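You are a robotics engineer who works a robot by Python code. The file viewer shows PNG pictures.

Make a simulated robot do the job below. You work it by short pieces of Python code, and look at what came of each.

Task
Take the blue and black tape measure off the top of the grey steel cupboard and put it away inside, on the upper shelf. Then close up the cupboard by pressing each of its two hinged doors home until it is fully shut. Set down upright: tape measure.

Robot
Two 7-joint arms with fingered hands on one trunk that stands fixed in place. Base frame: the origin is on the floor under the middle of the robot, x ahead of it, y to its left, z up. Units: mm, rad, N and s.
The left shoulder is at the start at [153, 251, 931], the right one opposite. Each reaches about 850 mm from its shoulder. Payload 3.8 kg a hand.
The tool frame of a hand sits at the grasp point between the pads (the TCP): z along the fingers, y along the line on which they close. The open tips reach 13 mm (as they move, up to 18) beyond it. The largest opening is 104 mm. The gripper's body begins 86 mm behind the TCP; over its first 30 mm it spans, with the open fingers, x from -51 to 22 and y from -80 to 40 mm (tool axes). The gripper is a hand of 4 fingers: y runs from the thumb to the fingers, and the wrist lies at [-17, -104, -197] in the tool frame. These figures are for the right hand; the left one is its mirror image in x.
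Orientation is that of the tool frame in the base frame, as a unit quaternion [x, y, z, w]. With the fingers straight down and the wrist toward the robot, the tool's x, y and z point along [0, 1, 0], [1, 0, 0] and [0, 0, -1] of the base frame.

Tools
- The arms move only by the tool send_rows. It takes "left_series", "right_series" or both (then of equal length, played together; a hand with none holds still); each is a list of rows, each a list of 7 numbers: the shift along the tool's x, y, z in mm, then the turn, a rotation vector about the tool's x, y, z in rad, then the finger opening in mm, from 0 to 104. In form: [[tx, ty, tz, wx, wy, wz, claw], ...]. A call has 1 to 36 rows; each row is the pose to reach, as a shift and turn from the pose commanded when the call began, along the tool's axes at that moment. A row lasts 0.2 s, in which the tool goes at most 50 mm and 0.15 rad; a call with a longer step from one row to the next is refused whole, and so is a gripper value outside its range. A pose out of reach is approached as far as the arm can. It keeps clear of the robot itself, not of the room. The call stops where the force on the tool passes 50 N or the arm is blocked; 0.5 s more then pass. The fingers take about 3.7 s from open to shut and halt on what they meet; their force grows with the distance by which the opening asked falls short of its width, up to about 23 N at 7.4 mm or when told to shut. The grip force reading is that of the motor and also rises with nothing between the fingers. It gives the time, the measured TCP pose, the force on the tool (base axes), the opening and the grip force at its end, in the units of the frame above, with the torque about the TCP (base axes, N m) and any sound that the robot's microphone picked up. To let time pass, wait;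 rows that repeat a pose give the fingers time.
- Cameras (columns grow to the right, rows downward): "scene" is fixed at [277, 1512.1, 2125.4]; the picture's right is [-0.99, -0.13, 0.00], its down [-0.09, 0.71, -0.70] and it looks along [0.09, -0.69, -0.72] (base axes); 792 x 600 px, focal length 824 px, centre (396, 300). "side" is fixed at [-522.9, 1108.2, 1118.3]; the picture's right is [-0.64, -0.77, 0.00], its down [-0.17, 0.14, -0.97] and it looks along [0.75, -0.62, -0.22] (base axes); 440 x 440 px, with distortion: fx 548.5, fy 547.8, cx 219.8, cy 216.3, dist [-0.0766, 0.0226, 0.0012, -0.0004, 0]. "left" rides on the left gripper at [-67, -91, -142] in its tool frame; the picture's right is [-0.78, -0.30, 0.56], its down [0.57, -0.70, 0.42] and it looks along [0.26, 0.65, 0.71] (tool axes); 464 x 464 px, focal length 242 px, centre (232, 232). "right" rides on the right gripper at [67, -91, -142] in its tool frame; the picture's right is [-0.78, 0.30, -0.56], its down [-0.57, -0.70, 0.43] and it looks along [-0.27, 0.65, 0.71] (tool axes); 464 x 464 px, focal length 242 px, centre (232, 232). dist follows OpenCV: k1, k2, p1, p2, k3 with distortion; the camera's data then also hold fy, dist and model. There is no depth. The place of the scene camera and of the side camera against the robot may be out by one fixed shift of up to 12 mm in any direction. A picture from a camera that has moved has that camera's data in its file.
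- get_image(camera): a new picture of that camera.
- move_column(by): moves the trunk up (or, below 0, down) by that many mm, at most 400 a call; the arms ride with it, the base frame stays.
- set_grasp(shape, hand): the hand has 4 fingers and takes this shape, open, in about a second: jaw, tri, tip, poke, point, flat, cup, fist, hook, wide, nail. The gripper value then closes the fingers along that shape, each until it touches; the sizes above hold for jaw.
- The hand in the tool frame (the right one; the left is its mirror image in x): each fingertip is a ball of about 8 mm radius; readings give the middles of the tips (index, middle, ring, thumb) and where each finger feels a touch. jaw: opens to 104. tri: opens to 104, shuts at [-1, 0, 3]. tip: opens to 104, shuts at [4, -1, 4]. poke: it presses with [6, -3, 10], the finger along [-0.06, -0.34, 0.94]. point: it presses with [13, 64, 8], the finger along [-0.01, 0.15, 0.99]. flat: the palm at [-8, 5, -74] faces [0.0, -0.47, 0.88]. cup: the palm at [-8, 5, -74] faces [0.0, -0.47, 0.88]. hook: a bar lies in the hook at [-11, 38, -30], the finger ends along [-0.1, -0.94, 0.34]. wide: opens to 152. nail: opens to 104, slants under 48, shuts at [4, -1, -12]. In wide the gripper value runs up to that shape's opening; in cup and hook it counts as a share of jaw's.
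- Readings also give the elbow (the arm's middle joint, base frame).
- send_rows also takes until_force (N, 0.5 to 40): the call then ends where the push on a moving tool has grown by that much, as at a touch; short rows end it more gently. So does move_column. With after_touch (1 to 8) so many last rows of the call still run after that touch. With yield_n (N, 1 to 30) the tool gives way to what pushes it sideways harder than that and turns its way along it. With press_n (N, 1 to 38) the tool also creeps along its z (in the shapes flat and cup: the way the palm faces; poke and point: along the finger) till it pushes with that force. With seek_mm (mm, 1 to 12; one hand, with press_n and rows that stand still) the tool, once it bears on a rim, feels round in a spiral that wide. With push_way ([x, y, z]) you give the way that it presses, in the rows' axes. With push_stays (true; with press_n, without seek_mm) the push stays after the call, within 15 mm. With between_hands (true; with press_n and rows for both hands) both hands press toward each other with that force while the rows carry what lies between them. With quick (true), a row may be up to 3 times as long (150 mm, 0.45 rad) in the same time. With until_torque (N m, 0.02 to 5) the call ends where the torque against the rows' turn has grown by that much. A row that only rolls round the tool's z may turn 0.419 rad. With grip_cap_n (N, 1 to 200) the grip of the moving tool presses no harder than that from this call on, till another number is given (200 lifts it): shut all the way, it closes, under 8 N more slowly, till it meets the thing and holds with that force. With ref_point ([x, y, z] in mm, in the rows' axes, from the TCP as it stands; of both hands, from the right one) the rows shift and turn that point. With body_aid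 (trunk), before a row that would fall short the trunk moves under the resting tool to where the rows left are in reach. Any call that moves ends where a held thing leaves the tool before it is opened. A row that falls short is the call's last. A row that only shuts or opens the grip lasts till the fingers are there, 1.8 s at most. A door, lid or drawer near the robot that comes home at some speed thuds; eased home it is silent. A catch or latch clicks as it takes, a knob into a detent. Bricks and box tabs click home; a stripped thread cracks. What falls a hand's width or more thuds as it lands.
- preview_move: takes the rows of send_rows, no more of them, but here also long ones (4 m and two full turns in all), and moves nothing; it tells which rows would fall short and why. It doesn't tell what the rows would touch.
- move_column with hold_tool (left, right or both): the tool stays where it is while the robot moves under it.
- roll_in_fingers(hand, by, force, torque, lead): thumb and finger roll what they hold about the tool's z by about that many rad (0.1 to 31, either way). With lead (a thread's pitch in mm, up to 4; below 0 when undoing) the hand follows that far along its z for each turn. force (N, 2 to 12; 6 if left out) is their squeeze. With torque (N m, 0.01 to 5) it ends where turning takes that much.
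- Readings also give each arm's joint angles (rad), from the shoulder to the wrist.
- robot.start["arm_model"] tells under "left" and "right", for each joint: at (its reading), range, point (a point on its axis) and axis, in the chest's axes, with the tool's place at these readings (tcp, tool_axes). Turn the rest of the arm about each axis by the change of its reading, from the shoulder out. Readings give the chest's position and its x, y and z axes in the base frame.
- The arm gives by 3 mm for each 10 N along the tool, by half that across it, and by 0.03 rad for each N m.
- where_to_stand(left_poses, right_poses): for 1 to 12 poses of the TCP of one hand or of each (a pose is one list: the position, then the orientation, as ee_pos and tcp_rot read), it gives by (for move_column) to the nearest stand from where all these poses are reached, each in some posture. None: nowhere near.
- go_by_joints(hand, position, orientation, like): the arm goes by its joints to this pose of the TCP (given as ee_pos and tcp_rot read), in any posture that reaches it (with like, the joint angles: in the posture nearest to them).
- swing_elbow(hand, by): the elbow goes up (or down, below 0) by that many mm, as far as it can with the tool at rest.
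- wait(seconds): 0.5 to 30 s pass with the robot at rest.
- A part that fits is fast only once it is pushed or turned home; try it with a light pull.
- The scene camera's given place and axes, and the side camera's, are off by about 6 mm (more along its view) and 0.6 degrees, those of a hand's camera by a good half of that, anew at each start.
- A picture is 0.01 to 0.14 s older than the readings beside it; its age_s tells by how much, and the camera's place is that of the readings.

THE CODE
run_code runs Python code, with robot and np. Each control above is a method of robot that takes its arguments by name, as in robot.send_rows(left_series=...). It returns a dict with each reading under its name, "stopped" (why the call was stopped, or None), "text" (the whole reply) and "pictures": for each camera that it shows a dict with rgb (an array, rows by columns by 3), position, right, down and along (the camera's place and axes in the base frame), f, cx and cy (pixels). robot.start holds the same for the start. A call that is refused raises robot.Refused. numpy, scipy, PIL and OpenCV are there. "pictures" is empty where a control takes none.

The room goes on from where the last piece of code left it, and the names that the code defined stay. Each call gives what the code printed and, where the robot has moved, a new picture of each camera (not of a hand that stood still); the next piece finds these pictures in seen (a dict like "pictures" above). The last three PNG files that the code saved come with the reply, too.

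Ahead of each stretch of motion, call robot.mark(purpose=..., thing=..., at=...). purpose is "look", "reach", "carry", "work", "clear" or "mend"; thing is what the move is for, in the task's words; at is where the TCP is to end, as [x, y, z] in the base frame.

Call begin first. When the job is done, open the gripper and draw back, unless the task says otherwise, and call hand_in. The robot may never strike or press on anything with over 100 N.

Request:
begin()

```text
The code runs in /workdir/runs/start0.
time: 0.0
left_ee_pos: [461.3, 381.3, 1140.5]
left_tcp_rot: [0.707, 0.707, 0.0, 0.0]
left_wrist_force: [-0.2, -0.7, 0.6]
left_moment: [-0.01, 0.03, -0.04]
left_gripper_width: 103.5
left_grip_force: 0.1
left_shape: jaw
left_fingertips: [[-12.5, 59.2, 2.8], [11.1, 60.2, 4.4], [35.1, 60.9, -0.1], [0.2, -59.9, 1.2]]
left_joint angles: [2.969, 1.066, -1.45, 1.593, 1.782, -2.018, 0.586]
left_elbow: [243.1, 520.5, 1089.1]
right_ee_pos: [596.3, -26.5, 1065.8]
right_tcp_rot: [0.706, 0.708, -0.001, -0.001]
right_wrist_force: [-0.2, 0.0, -0.1]
right_moment: [-0.01, -0.01, -0.02]
right_gripper_width: 103.6
right_grip_force: 0.2
right_shape: jaw
right_fingertips: [[11.5, 58.9, 3.0], [-10.9, 59.9, 4.1], [-35.5, 58.7, 0.0], [-0.2, -59.5, 0.9]]
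right_joint angles: [2.365, 0.148, -1.023, 1.382, 1.229, -2.018, 1.094]
right_elbow: [440.2, -272.1, 1079.5]
trunk travel left (down, up): [-88.0, 668.0]
chest position: [138.8, 0.1, 937.3]
chest axes: [[0.9328, -0.0001, -0.3605], [-0.0004, 1.0, -0.0012], [0.3605, 0.0013, 0.9328]]
at 0 s; pictures: scene, right, left, side
```

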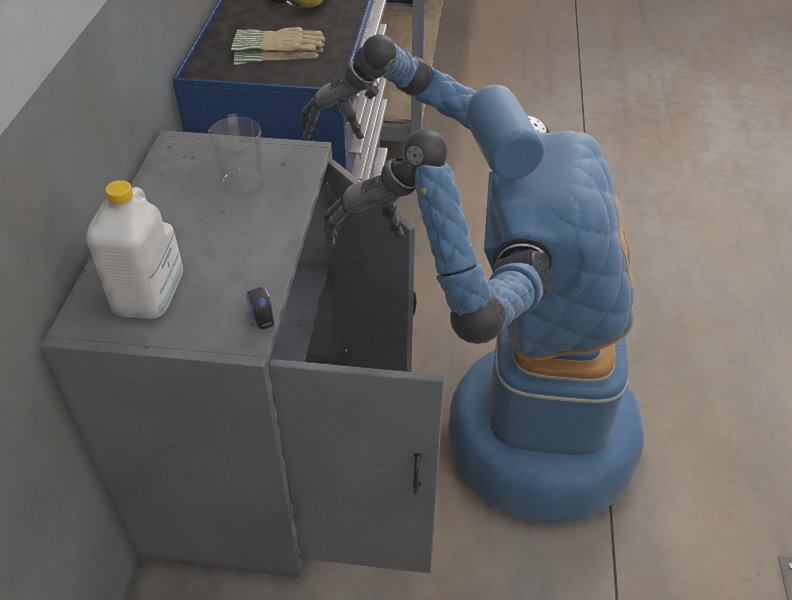

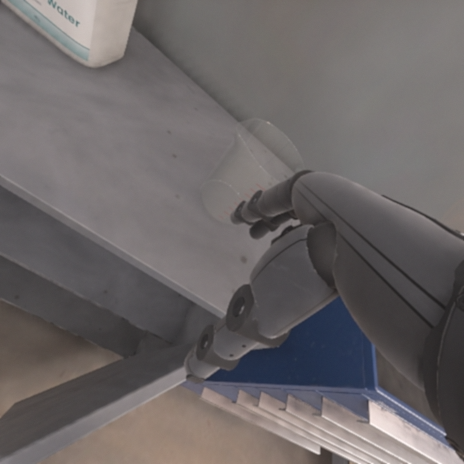

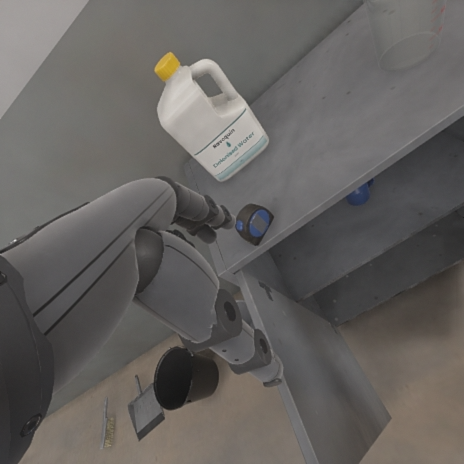

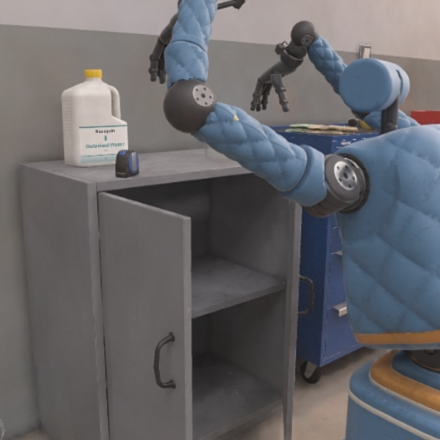

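```python
import numpy as np, cv2, json
from PIL import Image
S=robot.start
print(S.keys())
P=S['pictures']
for k,v in P.items():
    print(k,{a:(b if a!='rgb' else b.shape) for a,b in v.items()})
print(S['arm_model'])
def crop(pic,box,scale,name,grid=None,gamma=1.0):
    im=pic['rgb'] if isinstance(pic,dict) else pic
    x0,y0,x1,y1=box
    c=im[y0:y1,x0:x1]
    c=(255*(c/255.)**gamma).astype(np.uint8)
    c=cv2.resize(c,None,fx=scale,fy=scale,interpolation=cv2.INTER_CUBIC).copy()
    if grid:
        for x in range((x0//grid+1)*grid,x1,grid):
            X=int((x-x0+.5)*scale); cv2.line(c,(X,0),(X,8),(255,255,0),1); cv2.putText(c,str(x),(X-12,20),0,.4,(255,255,0),1)
        for y in range((y0//grid+1)*grid,y1,grid):
            Y=int((y-y0+.5)*scale); cv2.line(c,(0,Y),(8,Y),(255,255,0),1); cv2.putText(c,str(y),(10,Y+4),0,.4,(255,255,0),1)
    Image.fromarray(c).save(name)
crop(P['scene'],(20,90,480,600),2,'a.png',20,0.8)
crop(P['side'],(0,40,360,440),3,'b.png',20,0.8)
crop(P['left'],(130,0,464,464),2.5,'c.png',20,0.7)
```

```text
dict_keys(['stopped', 'text', 'time', 'left_ee_pos', 'left_tcp_rot', 'left_wrist_force', 'left_moment', 'left_gripper_width', 'left_grip_force', 'left_shape', 'left_fingertips', 'left_joint angles', 'left_elbow', 'right_ee_pos', 'right_tcp_rot', 'right_wrist_force', 'right_moment', 'right_gripper_width', 'right_grip_force', 'right_shape', 'right_fingertips', 'right_joint angles', 'right_elbow', 'trunk travel left (down, up)', 'chest position', 'chest axes', 'pictures', 'arm_model'])
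scene {'position': array([ 277. , 1512.1, 2125.4]), 'right': array([-0.9921, -0.1257,  0.    ]), 'down': array([-0.0901,  0.7113, -0.6971]), 'along': array([ 0.0876, -0.6916, -0.717 ]), 'f': 824.2, 'cx': 396.0, 'cy': 300.0, 'age_s': 0.039, 'rgb': (600, 792, 3)}
right {'position': array([ 504.3,   43.4, 1207.6]), 'right': array([ 0.2985, -0.7736,  0.559 ]), 'down': array([-0.7006, -0.5753, -0.4221]), 'along': array([ 0.6482, -0.2656, -0.7137]), 'f': 241.6, 'cx': 232.0, 'cy': 232.0, 'age_s': 0.035, 'rgb': (464, 464, 3)}
left {'position': array([ 370.5,  313.6, 1282.3]), 'right': array([-0.295 , -0.7768, -0.5563]), 'down': array([-0.7026,  0.571 , -0.4246]), 'along': array([ 0.6475,  0.2657, -0.7142]), 'f': 241.6, 'cx': 232.0, 'cy': 232.0, 'age_s': 0.03, 'rgb': (464, 464, 3)}
side {'position': array([-522.9, 1108.2, 1118.3]), 'right': array([-0.6413, -0.7673,  0.    ]), 'down': array([-0.1717,  0.1435, -0.9746]), 'along': array([ 0.7478, -0.625 , -0.2238]), 'f': 548.5, 'cx': 219.8, 'cy': 216.3, 'fy': 547.8, 'dist': array([-0.0766,  0.0226,  0.0012, -0.0004,  0.    ]), 'model': 'radial', 'age_s': 0.042, 'rgb': (440, 440, 3)}
{'left': {'at': [2.96846, 1.06692, -1.45089, 1.59349, 1.78181, -2.0176, 0.58591], 'range': [[-1.15192, 2.96706], [-0.40143, 2.56563], [-2.56563, 2.56563], [0.03491, 2.51327], [-2.86234, 2.86234], [-2.00713, 2.00713], [-3.00197, 3.00197]], 'point': [[15.0, 180.5, 0.0], [15.0, 249.5, 0.1], [22.8, 334.2, 46.2], [41.7, 517.5, 179.8], [46.6, 495.4, 276.9], [51.8, 394.3, 452.1], [98.7, 394.4, 423.3]], 'axis': [[0.0004, -1.0, -0.0011], [-0.9859, -0.0006, 0.1673], [-0.0804, -0.8752, -0.477], [0.9964, -0.0572, -0.063], [-0.026, 0.5, -0.8656], [-0.2879, -0.833, -0.4725], [-0.8521, -0.0023, 0.5234]], 'slides': [False, False, False, False, False, False, False], 'tcp':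 [220.9, 378.0, 307.3], 'tool_axes': [[-0.0017, 1.0, 0.0017], [0.9308, 0.001, 0.3655], [0.3655, 0.0022, -0.9308]]}, 'right': {'at': [2.36475, 0.14818, -1.02206, 1.38178, 1.22958, -2.01812, 1.09362], 'range': [[-1.15192, 2.96706], [-0.40143, 2.56563], [-2.56563, 2.56563], [0.03491, 2.51327], [-2.86234, 2.86234], [-2.00713, 2.00713], [-3.00197, 3.00197]], 'point': [[15.2, -182.7, -0.4], [15.2, -251.8, -0.5], [81.9, -266.1, 68.0], [229.1, -274.6, 241.4], [236.3, -207.3, 314.7], [205.6, -45.4, 432.1], [252.4, -45.3, 403.2]], 'axis': [[0.0004, -1.0, -0.0011], [0.7167, 0.0011, -0.6974], [0.6898, -0.1481, 0.7086], [-0.6649, -0.5168, 0.5393], [-0.1516, 0.8004, 0.58], [0.4667, -0.4593, 0.7558], [0.8512, 0.0013, -0.5248]], 'slides': [False, False, False, False, False, False, False], 'tcp': [374.4, -28.3, 287.1], 'tool_axes': [[-0.0011, 1.0, 0.0007], [0.9314, 0.0007, 0.364], [0.364, 0.001, -0.9314]]}}
at 0 s; pictures: a.png, b.png, c.png
```

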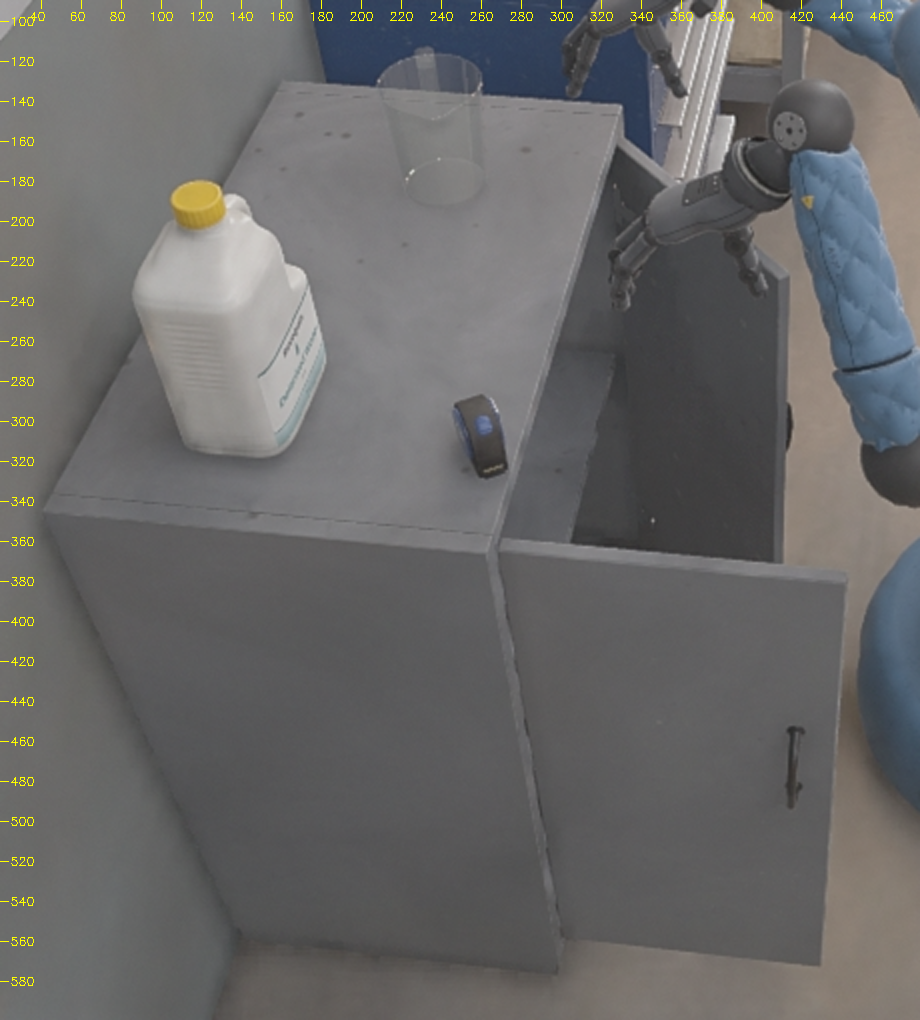

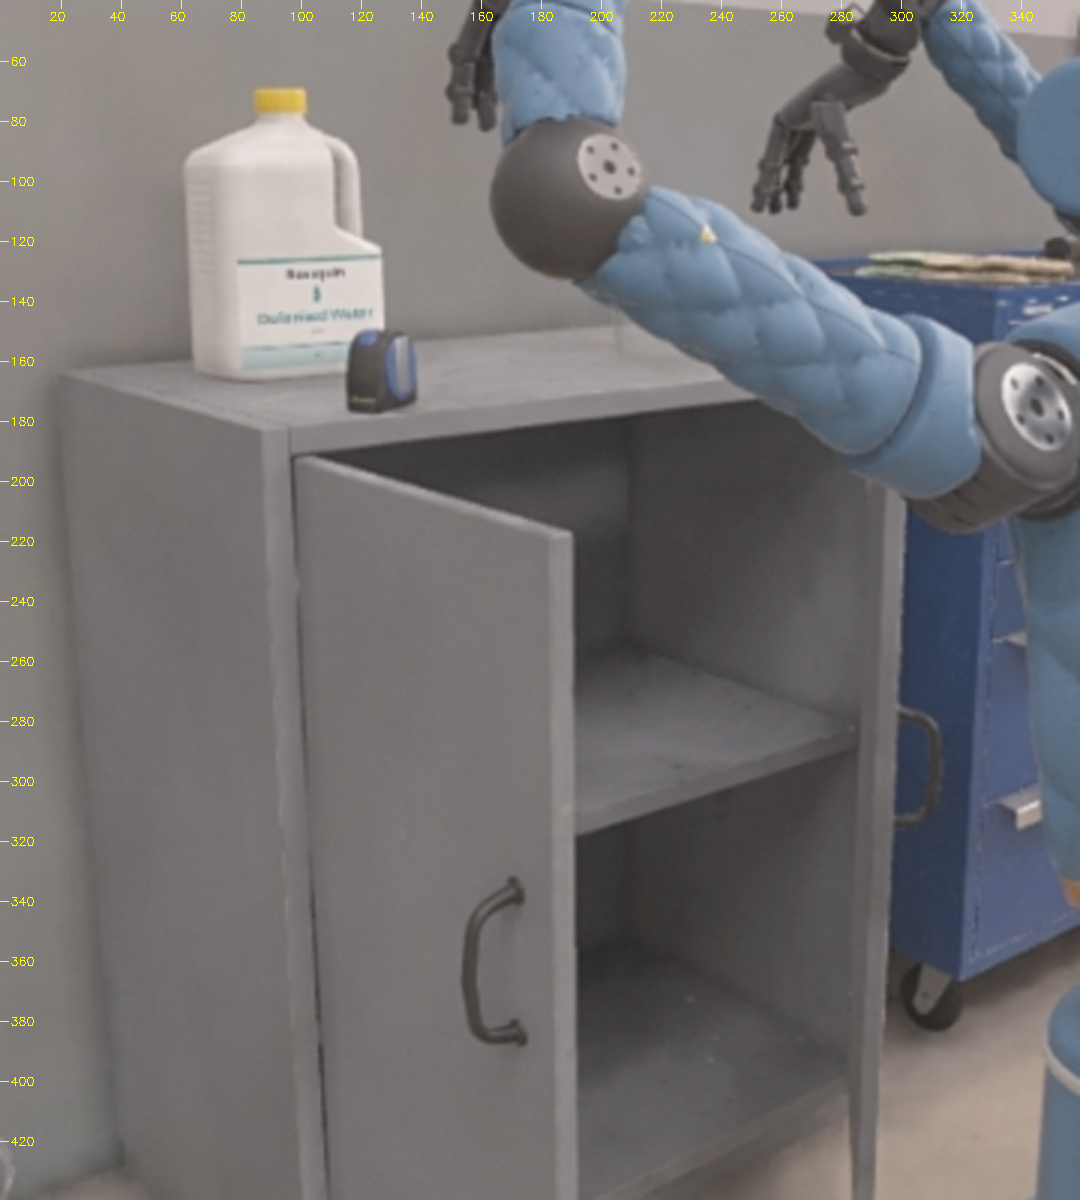

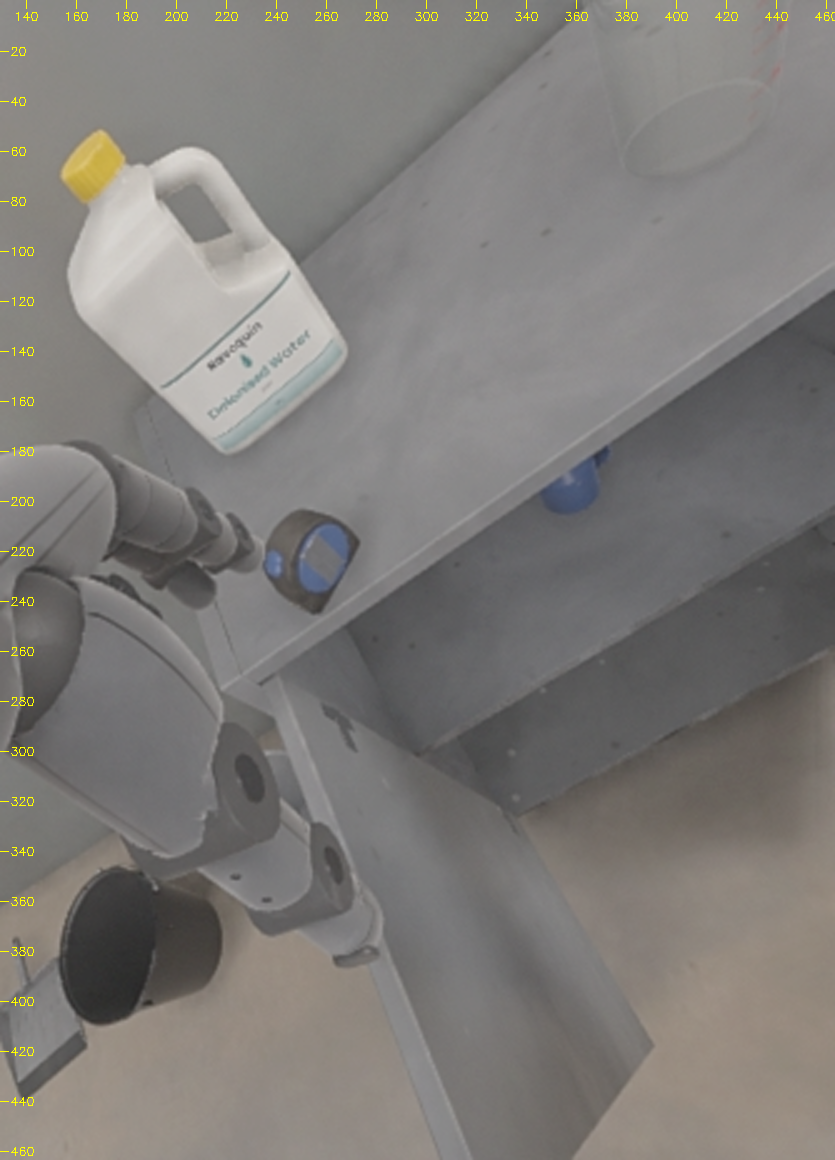

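```python
def ray(pic,uv):
    u,v=uv
    if 'dist' in pic:
        K=np.array([[pic['f'],0,pic['cx']],[0,pic['fy'],pic['cy']],[0,0,1]])
        x,y=cv2.undistortPoints(np.array([[[u,v]]],float),K,np.array(pic['dist']))[0,0]
    else:
        x=(u-pic['cx'])/pic['f']; y=(v-pic['cy'])/pic['f']
    d=pic['along']+x*pic['right']+y*pic['down']
    return np.array(pic['position'],float),d/np.linalg.norm(d)
def proj(pic,p):
    d=np.array(p,float)-pic['position']
    X=np.array([d@pic['right'],d@pic['down'],d@pic['along']])
    if 'dist' in pic:
        K=np.array([[pic['f'],0,pic['cx']],[0,pic['fy'],pic['cy']],[0,0,1]])
        return cv2.projectPoints(X[None],np.zeros(3),np.zeros(3),K,np.array(pic['dist']))[0][0,0]
    return np.array([pic['cx']+pic['f']*X[0]/X[2],pic['cy']+pic['f']*X[1]/X[2]])
def tri(*obs):
    A=np.zeros((3,3));b=np.zeros(3);R=[]
    for pic,uv in obs:
        o,d=ray(pic,uv);M=np.eye(3)-np.outer(d,d);A+=M;b+=M@o;R.append((o,d))
    p=np.linalg.solve(A,b)
    return p.round(1),[round(float(np.linalg.norm(np.cross(p-o,d))),1) for o,d in R]
def onp(pic,uv,val,ax=2):
    o,d=ray(pic,uv);return (o+d*(val-o[ax])/d[ax]).round(1)
sc,sd,L0,R0=P['scene'],P['side'],P['left'],P['right']
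print('top front-left',tri((sc,(264,365)),(sd,(87,182.5)),(L0,(218,276))))
print('top back-left',tri((sc,(42,345)),(sd,(19,164)),(L0,(183,164))))
print('left door tip top',tri((sc,(442,378)),(sd,(187,217))))
print('tape',tri((sc,(259,305)),(sd,(127,162)),(L0,(254,223))))
print('cap',tri((sc,(118,188)),(sd,(93,70)),(L0,(162,61))))
crop(sc,(225,270,305,380),9,'a.png',10,0.8)
crop(sd,(80,135,160,205),12,'b.png',10,0.8)
crop(L0,(205,185,295,295),9,'c.png',10,0.8)
```

```text
top front-left (array([652.8, 530.9, 899.7]), [5.8, 8.6, 10.8])
top back-left (array([1105.7,  531. ,  898. ]), [6.1, 9.6, 7.9])
left door tip top (array([312.8, 498.3, 876.4]), [5.6, 5.6])
tape (array([688.3, 401.8, 931.7]), [8.7, 10.6, 12.5])
cap (array([ 944.9,  357. , 1169.8]), [6.7, 9.7, 6.1])
at 0 s; pictures: a.png, b.png, c.png
```

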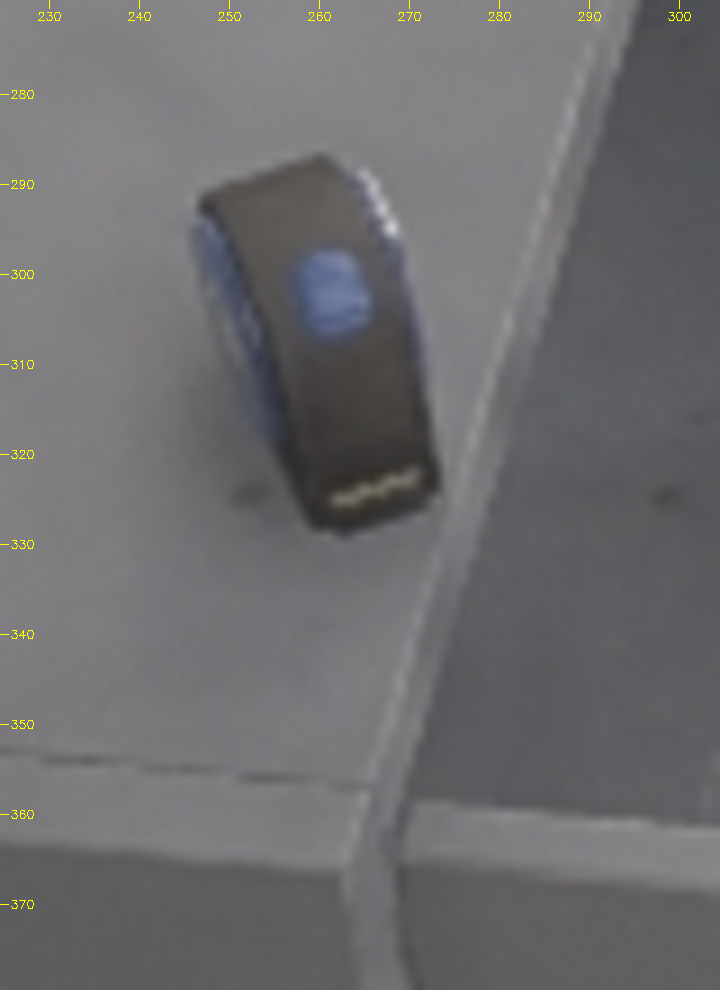

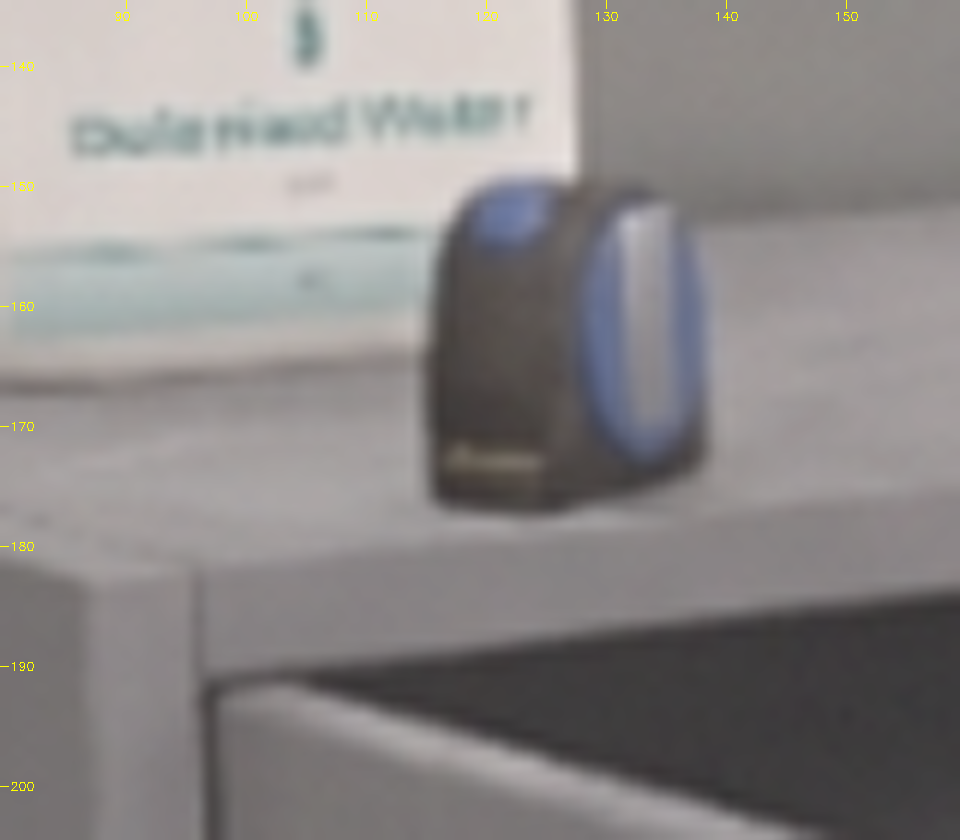

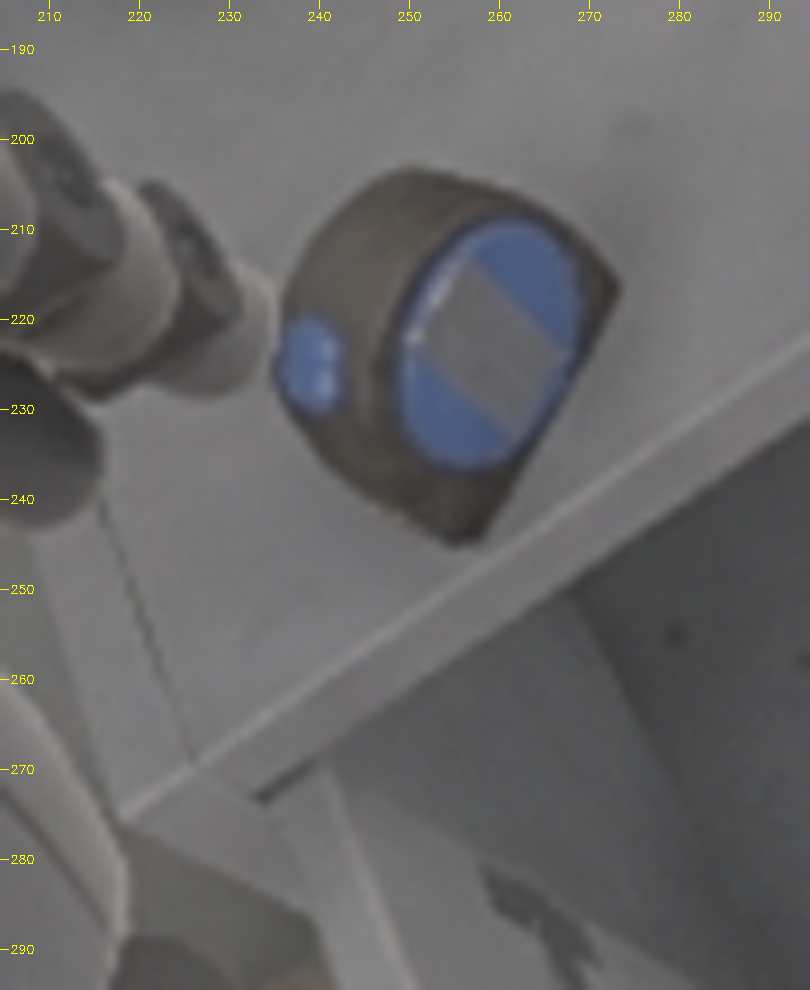

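```python
from scipy.spatial.transform import Rotation as Rot
def tips(r,h):
    Rm=Rot.from_quat(r[h+'_tcp_rot']).as_matrix()
    return np.array(r[h+'_ee_pos'])+np.array(r[h+'_fingertips'])@Rm.T
for h in('left','right'):
    for t in tips(S,h):
        print(h,t.round(0),[ (k,proj(P[k],t).round(1)) for k in ('scene','side',h)])
crop(sc,(285,80,435,280),6,'a.png',10,0.7)
crop(sd,(135,30,315,130),6,'b.png',10,0.8)
crop(R0,(0,0,464,464),2.5,'c.png',20,0.7)
```

```text
left [ 520.  369. 1138.] [('scene', array([342.9, 220.5])), ('side', array([174.9,  82.5])), ('left', array([224.5, 218. ]))]
left [ 522.  392. 1136.] [('scene', array([340.2, 229.5])), ('side', array([166.1,  83.2])), ('left', array([205.6, 233.1]))]
left [ 522.  416. 1141.] [('scene', array([337.4, 236.2])), ('side', array([156.9,  81. ])), ('left', array([183.2, 245.1]))]
left [ 401.  382. 1139.] [('scene', array([406.3, 229.7])), ('side', array([203. ,  80.9])), ('left', array([262.5, 366.1]))]
right [ 655.  -15. 1063.] [('scene', array([314.4, 131.1])), ('side', array([256.2, 110.6])), ('right', array([242.1, 219.7]))]
right [ 656.  -37. 1062.] [('scene', array([315.9, 125.9])), ('side', array([261.4, 110.8])), ('right', array([260.1, 233.7]))]
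right [ 655.  -62. 1066.] [('scene', array([318.3, 118.3])), ('side', array([267.7, 109.2])), ('right', array([282.1, 247.8]))]
right [ 537.  -27. 1065.] [('scene', array([367.3, 130.9])), ('side', array([288.8, 110.8])), ('right', array([205.3, 364.9]))]
at 0 s; pictures: a.png, b.png, c.png
```

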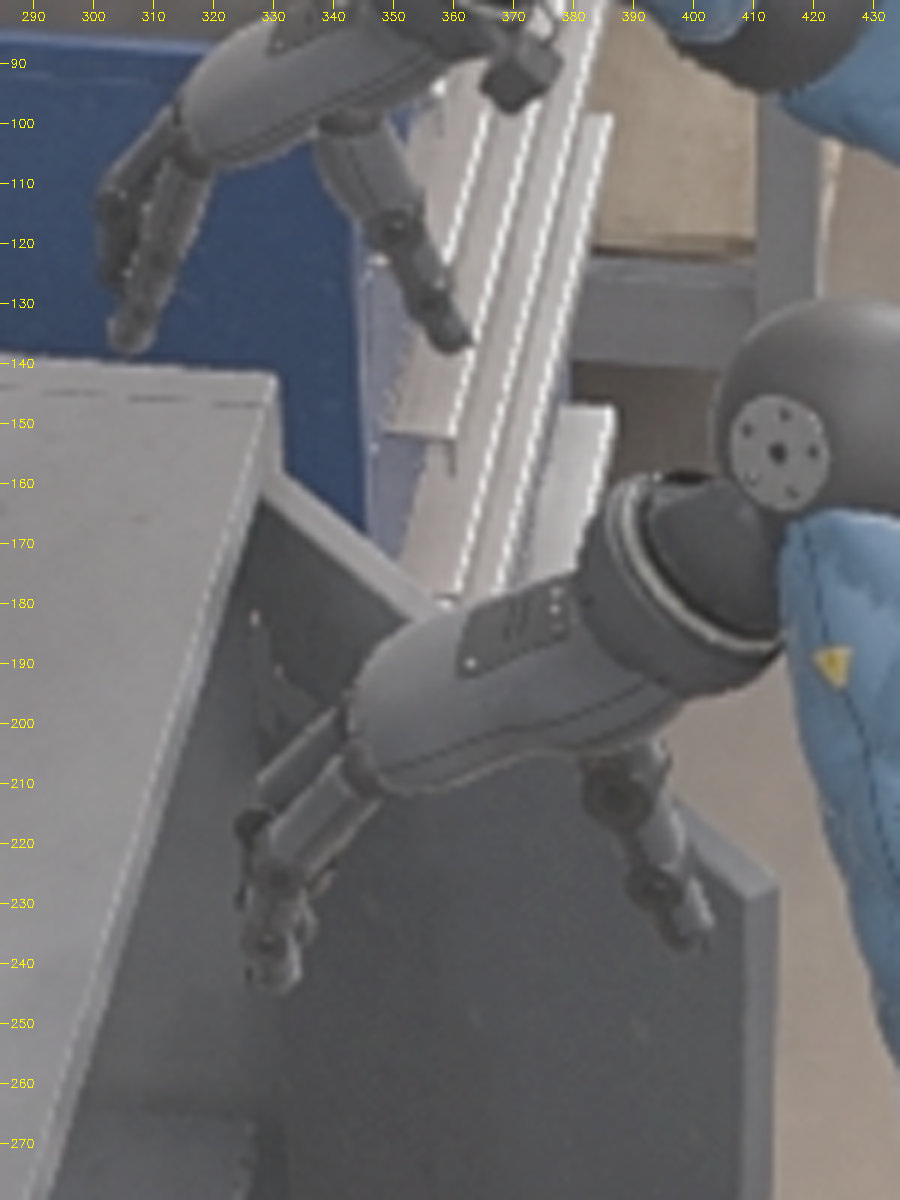

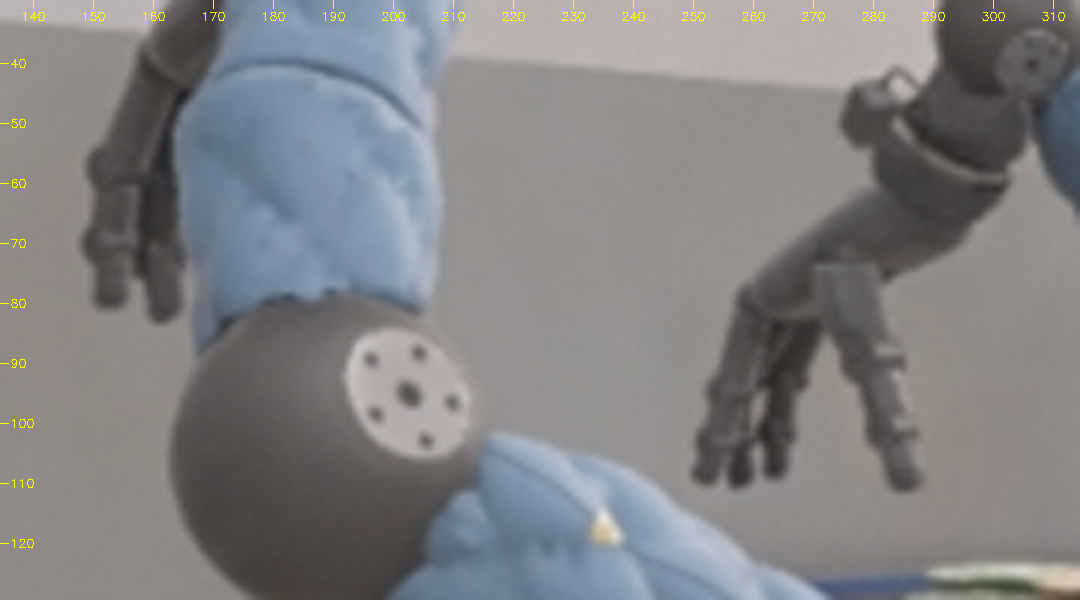

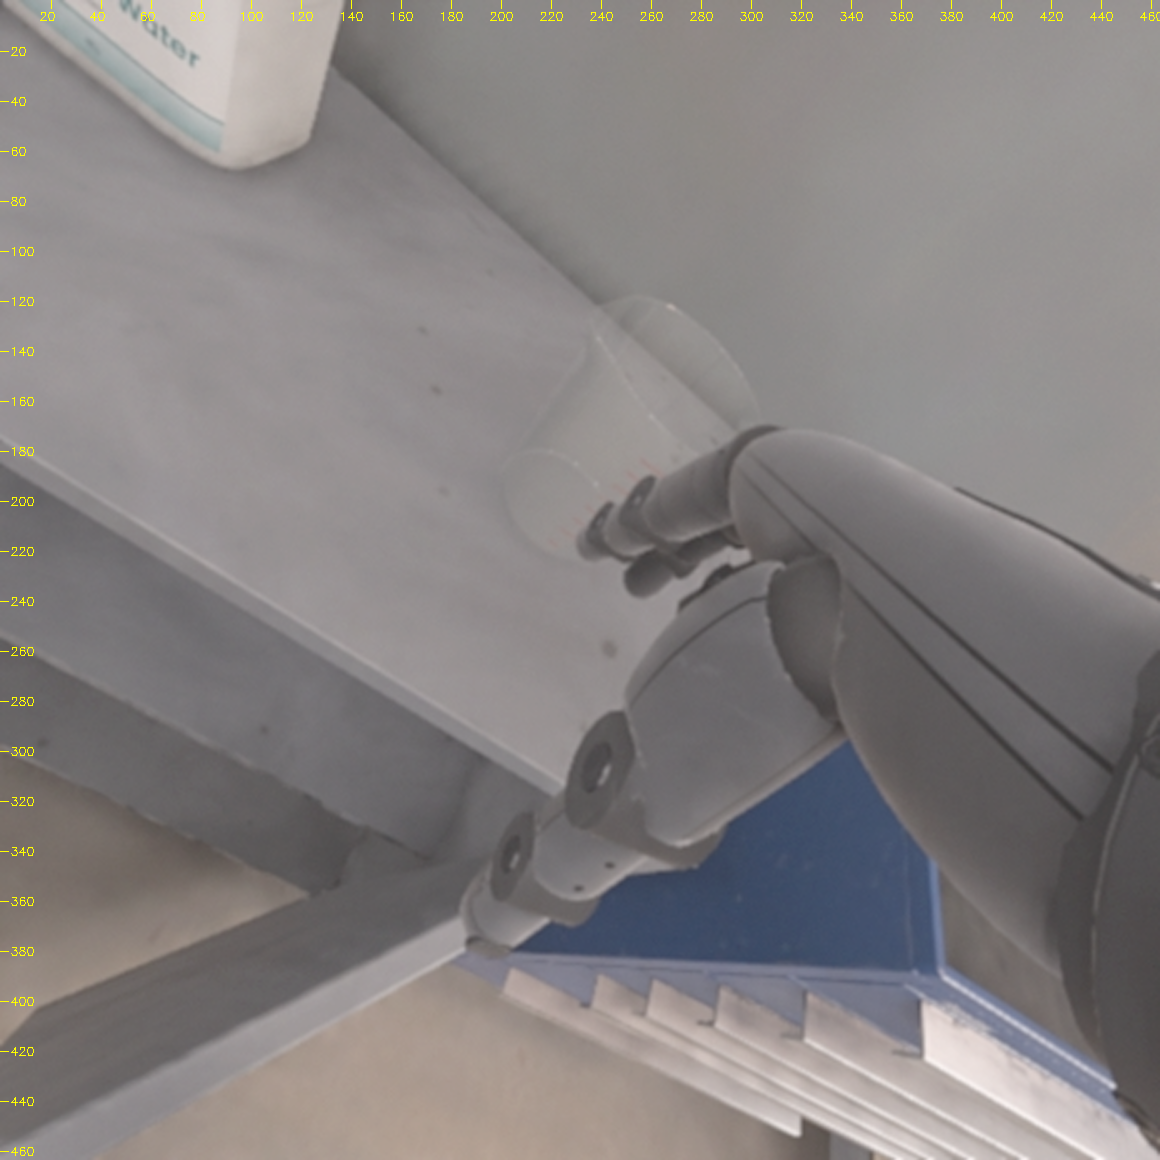

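```python
for uv in [(169,146.5),(192,157),(149,164),(282.5,164),(221.5,211.5),(200,220),(146,347)]: print('sc',uv,onp(sc,uv,900))
for uv in [(243,259),(174,155),(169,131),(177,196),(195,108)]: print('R',uv,onp(R0,uv,900))
for uv in [(348,92),(323,97),(392,87),(333,81),(346,34),(327,51)]: print('L',uv,onp(L0,uv,900))
crop(sc,(140,110,340,290),5,'a.png',10,1.0)
crop(sc,(240,250,460,600),3.5,'b.png',20,0.7)
crop(sd,(180,180,330,440),4.5,'c.png',10,0.7)
```

```text
sc (169, 146.5) [1065.1 -135.5  900. ]
sc (192, 157) [994.1 -99.5 900. ]
sc (149, 164) [1090.8  -58.   900. ]
sc (282.5, 164) [763.7 -99.4 900. ]
sc (221.5, 211.5) [863.5  97.4 900. ]
sc (200, 220) [904.1 133.1 900. ]
sc (146, 347) [897.8 519.6 900. ]
R (243, 259) [ 748.4 -109.3  900. ]
R (174, 155) [849.2  88.  900. ]
R (169, 131) [893.1 122.9 900. ]
R (177, 196) [775.   41.9 900. ]
R (195, 108) [1012.2  121.6  900. ]
L (348, 92) [845.2  85.8 900. ]
L (323, 97) [887.9 120.9 900. ]
L (392, 87) [774.1  40.5 900. ]
L (333, 81) [911.   80.2 900. ]
L (346, 34) [1029.7  -32.3  900. ]
L (327, 51) [1028.3   22.9  900. ]
at 0 s; pictures: a.png, b.png, c.png
```

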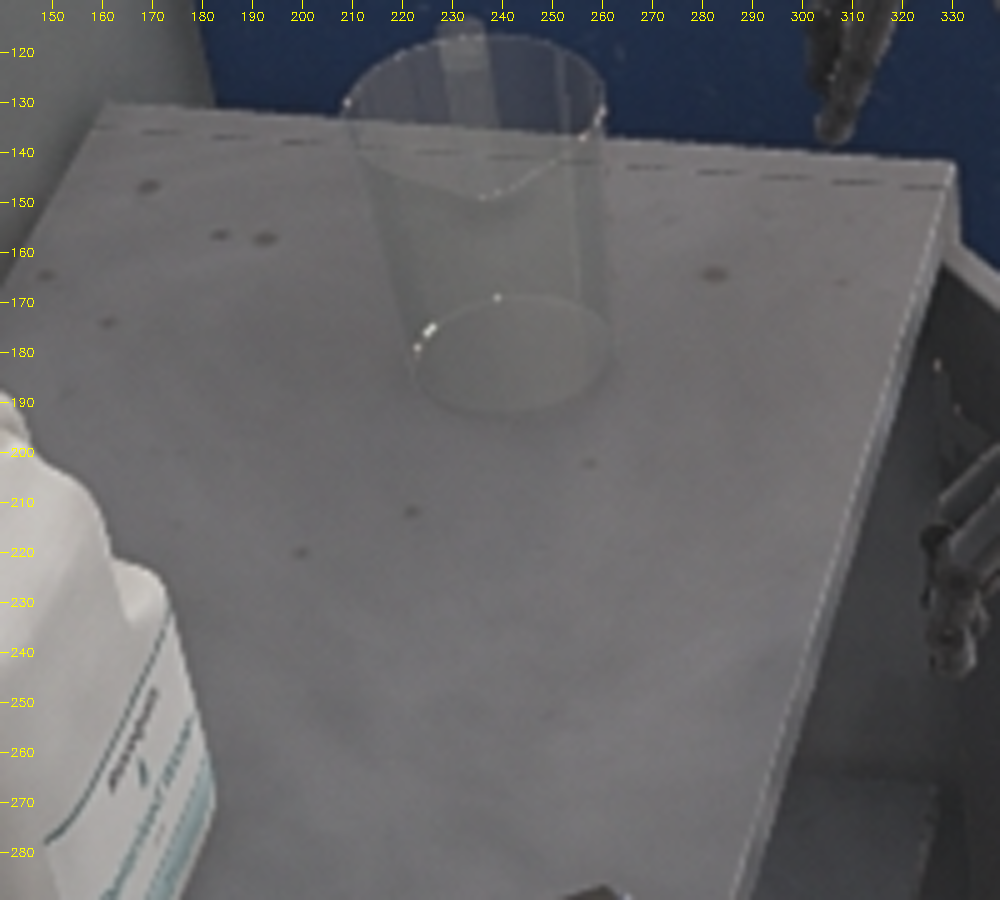

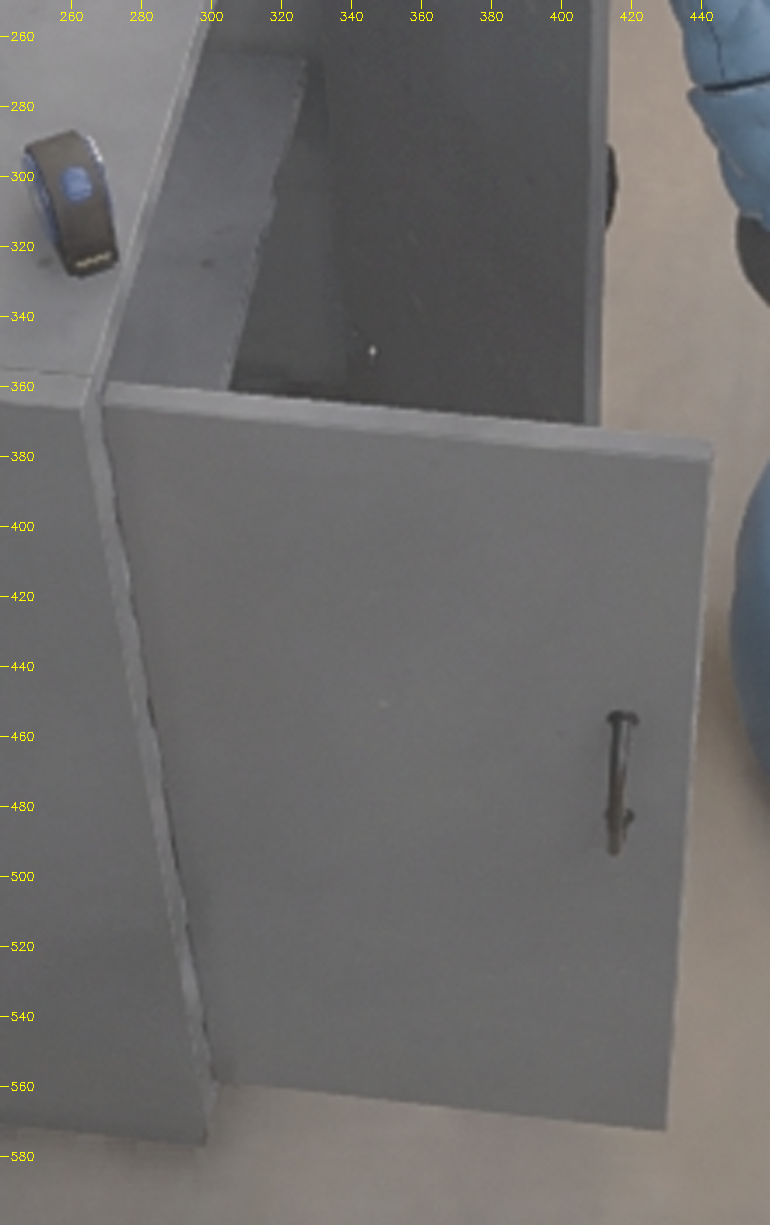

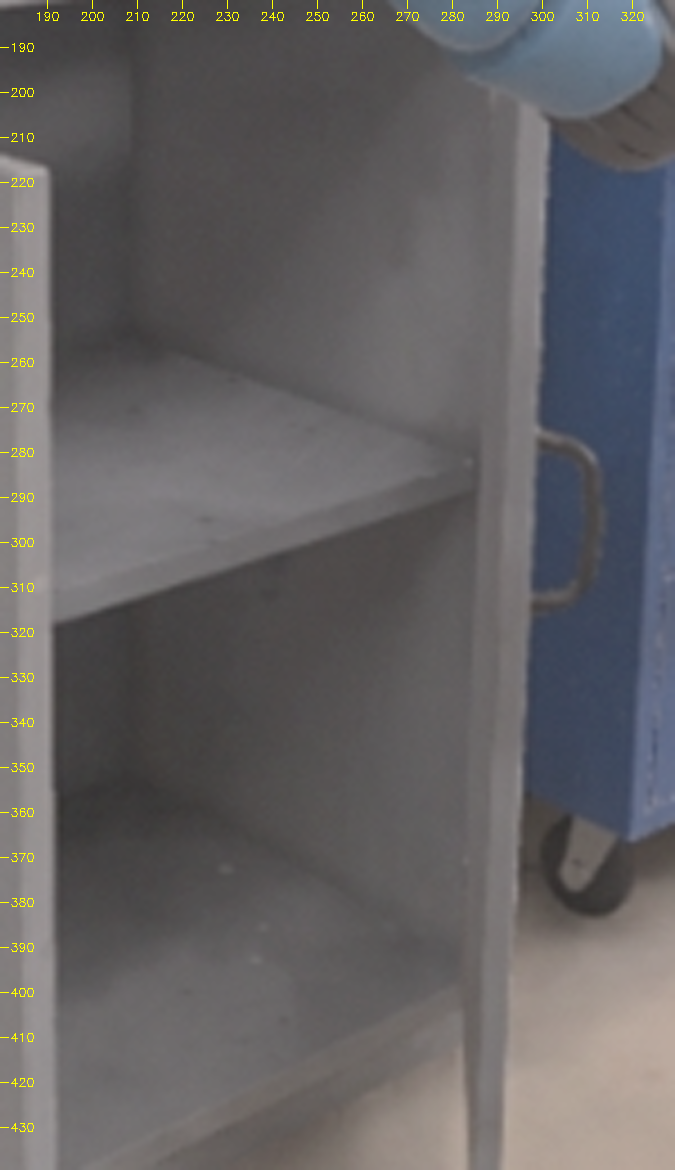

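```python
from scipy.optimize import least_squares
def adj(pic,d):
    q=dict(pic);B=np.array([pic['right'],pic['down'],pic['along']]).T
    B2=B@Rot.from_rotvec(d[3:]).as_matrix()
    q['position']=np.array(pic['position'])+B@d[:3]
    q['right'],q['down'],q['along']=B2.T
    return q
names=['scene','side','left','right']
tl,tr=tips(S,'left'),tips(S,'right')
known=[('scene',tl[2],(329.7,241),1),('scene',tl[3],(399,234),1),('scene',tr[0],(306.5,134.7),1),('scene',tr[3],(359.5,135),1),
('side',tl[2],(153,78),.7),('side',tl[1],(161.5,80.3),.7),('side',tr[0],(252.3,107.7),.7),('side',tr[1],(257.8,108.2),.7),('side',tr[2],(263.7,106.7),.7),('side',tr[3],(285,108.3),.7),
('left',tl[0],(227.5,220.5),1.5),('left',tl[1],(208,235),1.5),('right',tr[0],(237.5,216.5),1.5),('right',tr[1],(255.8,231),1.5)]
spots=[[('scene',(221.8,211.8)),('right',(174,155)),('left',(348,92))],
[('scene',(200,220)),('right',(168.5,131)),('left',(323,97))],
[('scene',(257.5,202.3)),('right',(177,196)),('left',(392,87))],
[('scene',(282.3,164.3)),('right',(243,259))]]
def ldist(pic,a,b,uv):
    o,d=ray(pic,uv); n=np.cross(a-o,b-o); n/=np.linalg.norm(n); return (n@d)*pic['f']
def res(x,show=False):
    C={n:adj(P[n],x[6*i:6*i+6]) for i,n in enumerate(names)}
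    xf,yl,W,D,H,yaw=x[24:30]
    ex=np.array([np.cos(yaw),np.sin(yaw),0]);ey=np.array([-np.sin(yaw),np.cos(yaw),0])
    c=lambda a,b,z: np.array([xf,yl,z])+a*ex-b*ey
    r=[]
    for i,n in enumerate(names):
        s=(8,.0105) if i<2 else (3,.006)
        r+=list(x[6*i:6*i+3]/s[0])+list(x[6*i+3:6*i+6]/s[1])
    for n,p,uv,s in known: r+=list((proj(C[n],p)-uv)/s)
    for k,sp in enumerate(spots):
        p=np.array([x[30+2*k],x[31+2*k],H])
        for n,uv in sp: r+=list((proj(C[n],p)-uv)/.7)
    for n,p,uv in [('scene',c(0,0,H),(263,366.5)),('side',c(0,0,H),(87,182.7)),('left',c(0,0,H),(217.5,276)),
        ('scene',c(D,0,H),(41.5,345)),('side',c(D,0,H),(19,164)),('left',c(D,0,H),(183,164)),
        ('scene',c(0,W,H),(330.3,141.5)),('scene',c(D,W,H),(161,129.7)),('scene',c(0,0,0),(298.5,577)),('scene',c(D,0,0),(138,559))]:
        r+=list((proj(C[n],p)-uv)/1.)
    for n,a,b,uv in [('right',c(0,0,H),c(0,W,H),(0,175)),('right',c(0,0,H),c(0,W,H),(224,312)),('left',c(0,0,H),c(0,W,H),(463,105)),
        ('right',c(D,0,H),c(D,W,H),(134,26)),('right',c(D,0,H),c(D,W,H),(236,120)),('left',c(D,0,H),c(D,W,H),(251,104)),('left',c(D,0,H),c(D,W,H),(354,12))]:
        r.append(ldist(C[n],a,b,uv))
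    return np.array(r)
x0=np.r_[np.zeros(24),645,525,730,450,900,0,850,88,890,122,775,42,750,-109]
sol=least_squares(res,x0,x_scale='jac')
np.set_printoptions(suppress=True,precision=3,linewidth=160)
print(sol.x[:24].reshape(4,6));print(sol.x[24:]);print(sol.fun.round(1))
ADJ={n:sol.x[6*i:6*i+6] for i,n in enumerate(names)}
sc,sd,L0,R0=[adj(P[n],ADJ[n]) for n in names]
H=sol.x[28]
print('Ldoor tip top outer',tri((sc,(442.5,381)),(sd,(183.5,218))),'inner',tri((sc,(443,375)),(sd,(190.5,217))))
print('Ldoor hinge top',onp(sc,(269,365),878),onp(sc,(270,358.5),878), onp(sd,(98,192),878),onp(L0,(241,270),878),onp(L0,(234,274),878))
print('Ldoor bottom tip',tri((sc,(430,572.5)),(L0,(391,418))))
print('Rdoor tip top',onp(sc,(409,229.5),878),onp(sc,(414,226),878),tri((sc,(414,226)),(sd,(301.5,206))),'hinge',onp(sc,(327.5,162),878),onp(sc,(331.5,158),878))
print('shelf spot',tri((sc,(299,325)),(sd,(225,295)),(R0,(105,291.5))), tri((sc,(299,325)),(sd,(225,295))))
print('shelf corner R',tri((sc,(326.5,266.5)),(R0,(172,343))))
print('L handle top',tri((sc,(417.5,455)),(sd,(171,336))),'bot',tri((sc,(416.5,483)),(sd,(173,384))))
print('tape button',tri((sc,(261.5,302)),(sd,(122,152.5)),(L0,(239,225))))
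print('tape base',onp(L0,(257.5,245),H),onp(L0,(273.7,216.7),H),onp(sc,(273.5,324.5),H),onp(sc,(259.5,329),H))
```

```text
[[-1.502 -7.028 -4.726  0.001  0.01  -0.   ]
 [ 5.436  2.299 -2.87  -0.004  0.004 -0.002]
 [-2.108 -1.384 -2.221  0.001  0.001  0.003]
 [ 3.206  1.369  0.759 -0.005  0.002 -0.   ]]
[ 646.492  525.454  750.634  448.441  898.811    0.     849.128   82.469  891.527  117.789  775.702   37.001  748.625 -115.472]
[-0.2 -0.9 -0.6  0.1  1.  -0.   0.7  0.3 -0.4 -0.4  0.4 -0.2 -0.7 -0.5 -0.7  0.2  0.2  0.6  1.1  0.5  0.3 -0.9  0.3 -0.1  0.4 -0.2 -0.3  0.3  0.4  0.3  0.2
 -0.  -0.4 -0.   0.6 -0.2  0.1  0.3 -0.2 -0.1  0.3 -0.1 -0.2 -0.1 -0.6 -0.4 -0.1 -0.1  0.4  0.3  0.4 -0.  -0.1  0.1 -0.1  0.2 -0.  -0.  -0.5  0.1 -0.2  0.3
  0.3  0.1 -0.4 -0.2 -0.1 -0.5  0.7  0.3  0.1  0.2  0.1 -0.   0.1 -0.4  0.2  0.5 -0.1 -0.5 -0.6 -0.8 -0.5 -0.1 -0.6  1.   0.1  0.6 -0.1 -0.6  0.3  0.7  1.
 -0.1  0.6 -0.4 -0.  -0.6  0.   0.4  0.6]
Ldoor tip top outer (array([299.2, 499.3, 874. ]), [0.3, 0.3]) inner (array([299.2, 482.9, 873.2]), [0.2, 0.2])
Ldoor hinge top [641.8 504.7 878. ] [643.6 488.1 878. ] [629.1 507.4 878. ] [638.4 479.4 878. ] [639.9 497.8 878. ]
Ldoor bottom tip (array([293.2, 487.1,  41.8]), [0.3, 0.3])
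Rdoor tip top [411.9  65.1 878. ] [401.7  51.2 878. ] (array([414. ,  10.4, 823.2]), [16.9, 16.9]) hinge [ 645.2 -167.9  878. ] [ 638.1 -185.9  878. ]
shelf spot (array([710.4,  37.2, 478.2]), [2.2, 1.8, 1.3]) (array([708.2,  39.7, 479.9]), [1.6, 1.6])
shelf corner R (array([ 675.4, -197.2,  482.3]), [1.2, 1.2])
L handle top (array([341.2, 503.6, 614.5]), [1.5, 1.5]) bot (array([340.3, 502.7, 501.9]), [0.6, 0.6])
tape button (array([668.7, 415.6, 961.4]), [0.2, 0.3, 0.3])
tape base [651.9 417.5 898.8] [687.  360.3 898.8] [650.8 415.9 898.8] [676.  431.6 898.8]
at 0 s; pictures: none, as the robot has not moved
```

```python
print('mug',onp(L0,(357,204),480),onp(L0,(366,199),480),onp(L0,(348,199),480))
print('shelf front',onp(L0,(296,300),480),onp(L0,(463,202),480),onp(sd,(191,311),480))
def Rdown(yaw):
    return Rot.from_euler('z',yaw,degrees=True)*Rot.from_matrix(np.array([[0,1,0],[1,0,0],[0,0,-1.]]).T)
CMD={h:[np.array(S[h+'_ee_pos'],float),Rot.from_quat(S[h+'_tcp_rot']),104.] for h in('left','right')}
def rows_of(h,poses):
    p0,r0,_=CMD[h]
    return [[*map(float,r0.inv().apply(np.array(p)-p0)),*map(float,(r0.inv()*r).as_rotvec()),float(g)] for p,r,g in poses]
way=[((682,396,1010),Rdown(32),70),((682,396,935),Rdown(32),70),((682,396,970),Rdown(32),70),((530,300,950),Rdown(10),70),((530,270,700),Rdown(0),70),((560,270,570),Rdown(0),70),((760,270,550),Rdown(0),70),((760,270,515),Rdown(0),70)]
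r=robot.preview_move(left_series=rows_of('left',way));print(r)
# tape outline model
def draw(pic,segs,box,scale,name,gamma=.8):
    x0,y0,x1,y1=box
    c=(255*(pic['rgb'][y0:y1,x0:x1]/255.)**gamma).astype(np.uint8)
    c=cv2.resize(c,None,fx=scale,fy=scale,interpolation=cv2.INTER_CUBIC).copy()
    for s in segs:
        q=np.array([(proj(pic,p)-[x0,y0]+.5)*scale for p in s]).astype(np.int32)
        cv2.polylines(c,[q],False,(255,0,0),1)
    Image.fromarray(c).save(name)
def tape_segs(c,yaw,L=68,T=30,Hh=66):
    n=np.array([np.cos(np.radians(yaw)),np.sin(np.radians(yaw)),0]);t=np.array([-n[1],n[0],0]);z=np.array([0,0,1.]);c=np.array(c,float)
    prof=[(-L/2,0),(L/2,0)]+[(L/2*np.cos(a),Hh-L/2+L/2*np.sin(a)) for a in np.linspace(0,np.pi,15)]+[(-L/2,0)]
    return [[c+s*T/2*n+a*t+b*z for a,b in prof] for s in(-1,1)]
sg=tape_segs((682,396,H),32)
draw(sc,sg,(225,270,305,350),9,'a.png');draw(sd,sg,(100,135,160,195),12,'b.png');draw(L0,sg,(215,185,295,265),9,'c.png')
```

```text
mug [856.4 142.1 480. ] [853.2 110.2 480. ] [894.2 151.4 480. ]
shelf front [675.8 494.9 480. ] [674.1 -55.9 480. ] [673.1 203.  480. ]
{'stopped': None, 'text': 'every row is in reach\nleft fingertips at the last pose, as now bent (base frame): [[819.0, 257.0, 514.0], [820.0, 280.0, 513.0], [820.0, 304.0, 517.0], [700.0, 269.0, 515.0]]', 'every row is in reach': '', 'left fingertips at the last pose, as now bent (base frame)': [[819.0, 257.0, 514.0], [820.0, 280.0, 513.0], [820.0, 304.0, 517.0], [700.0, 269.0, 515.0]], 'pictures': {}}
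at 0 s; pictures: scene, side, a.png, b.png, c.png
```

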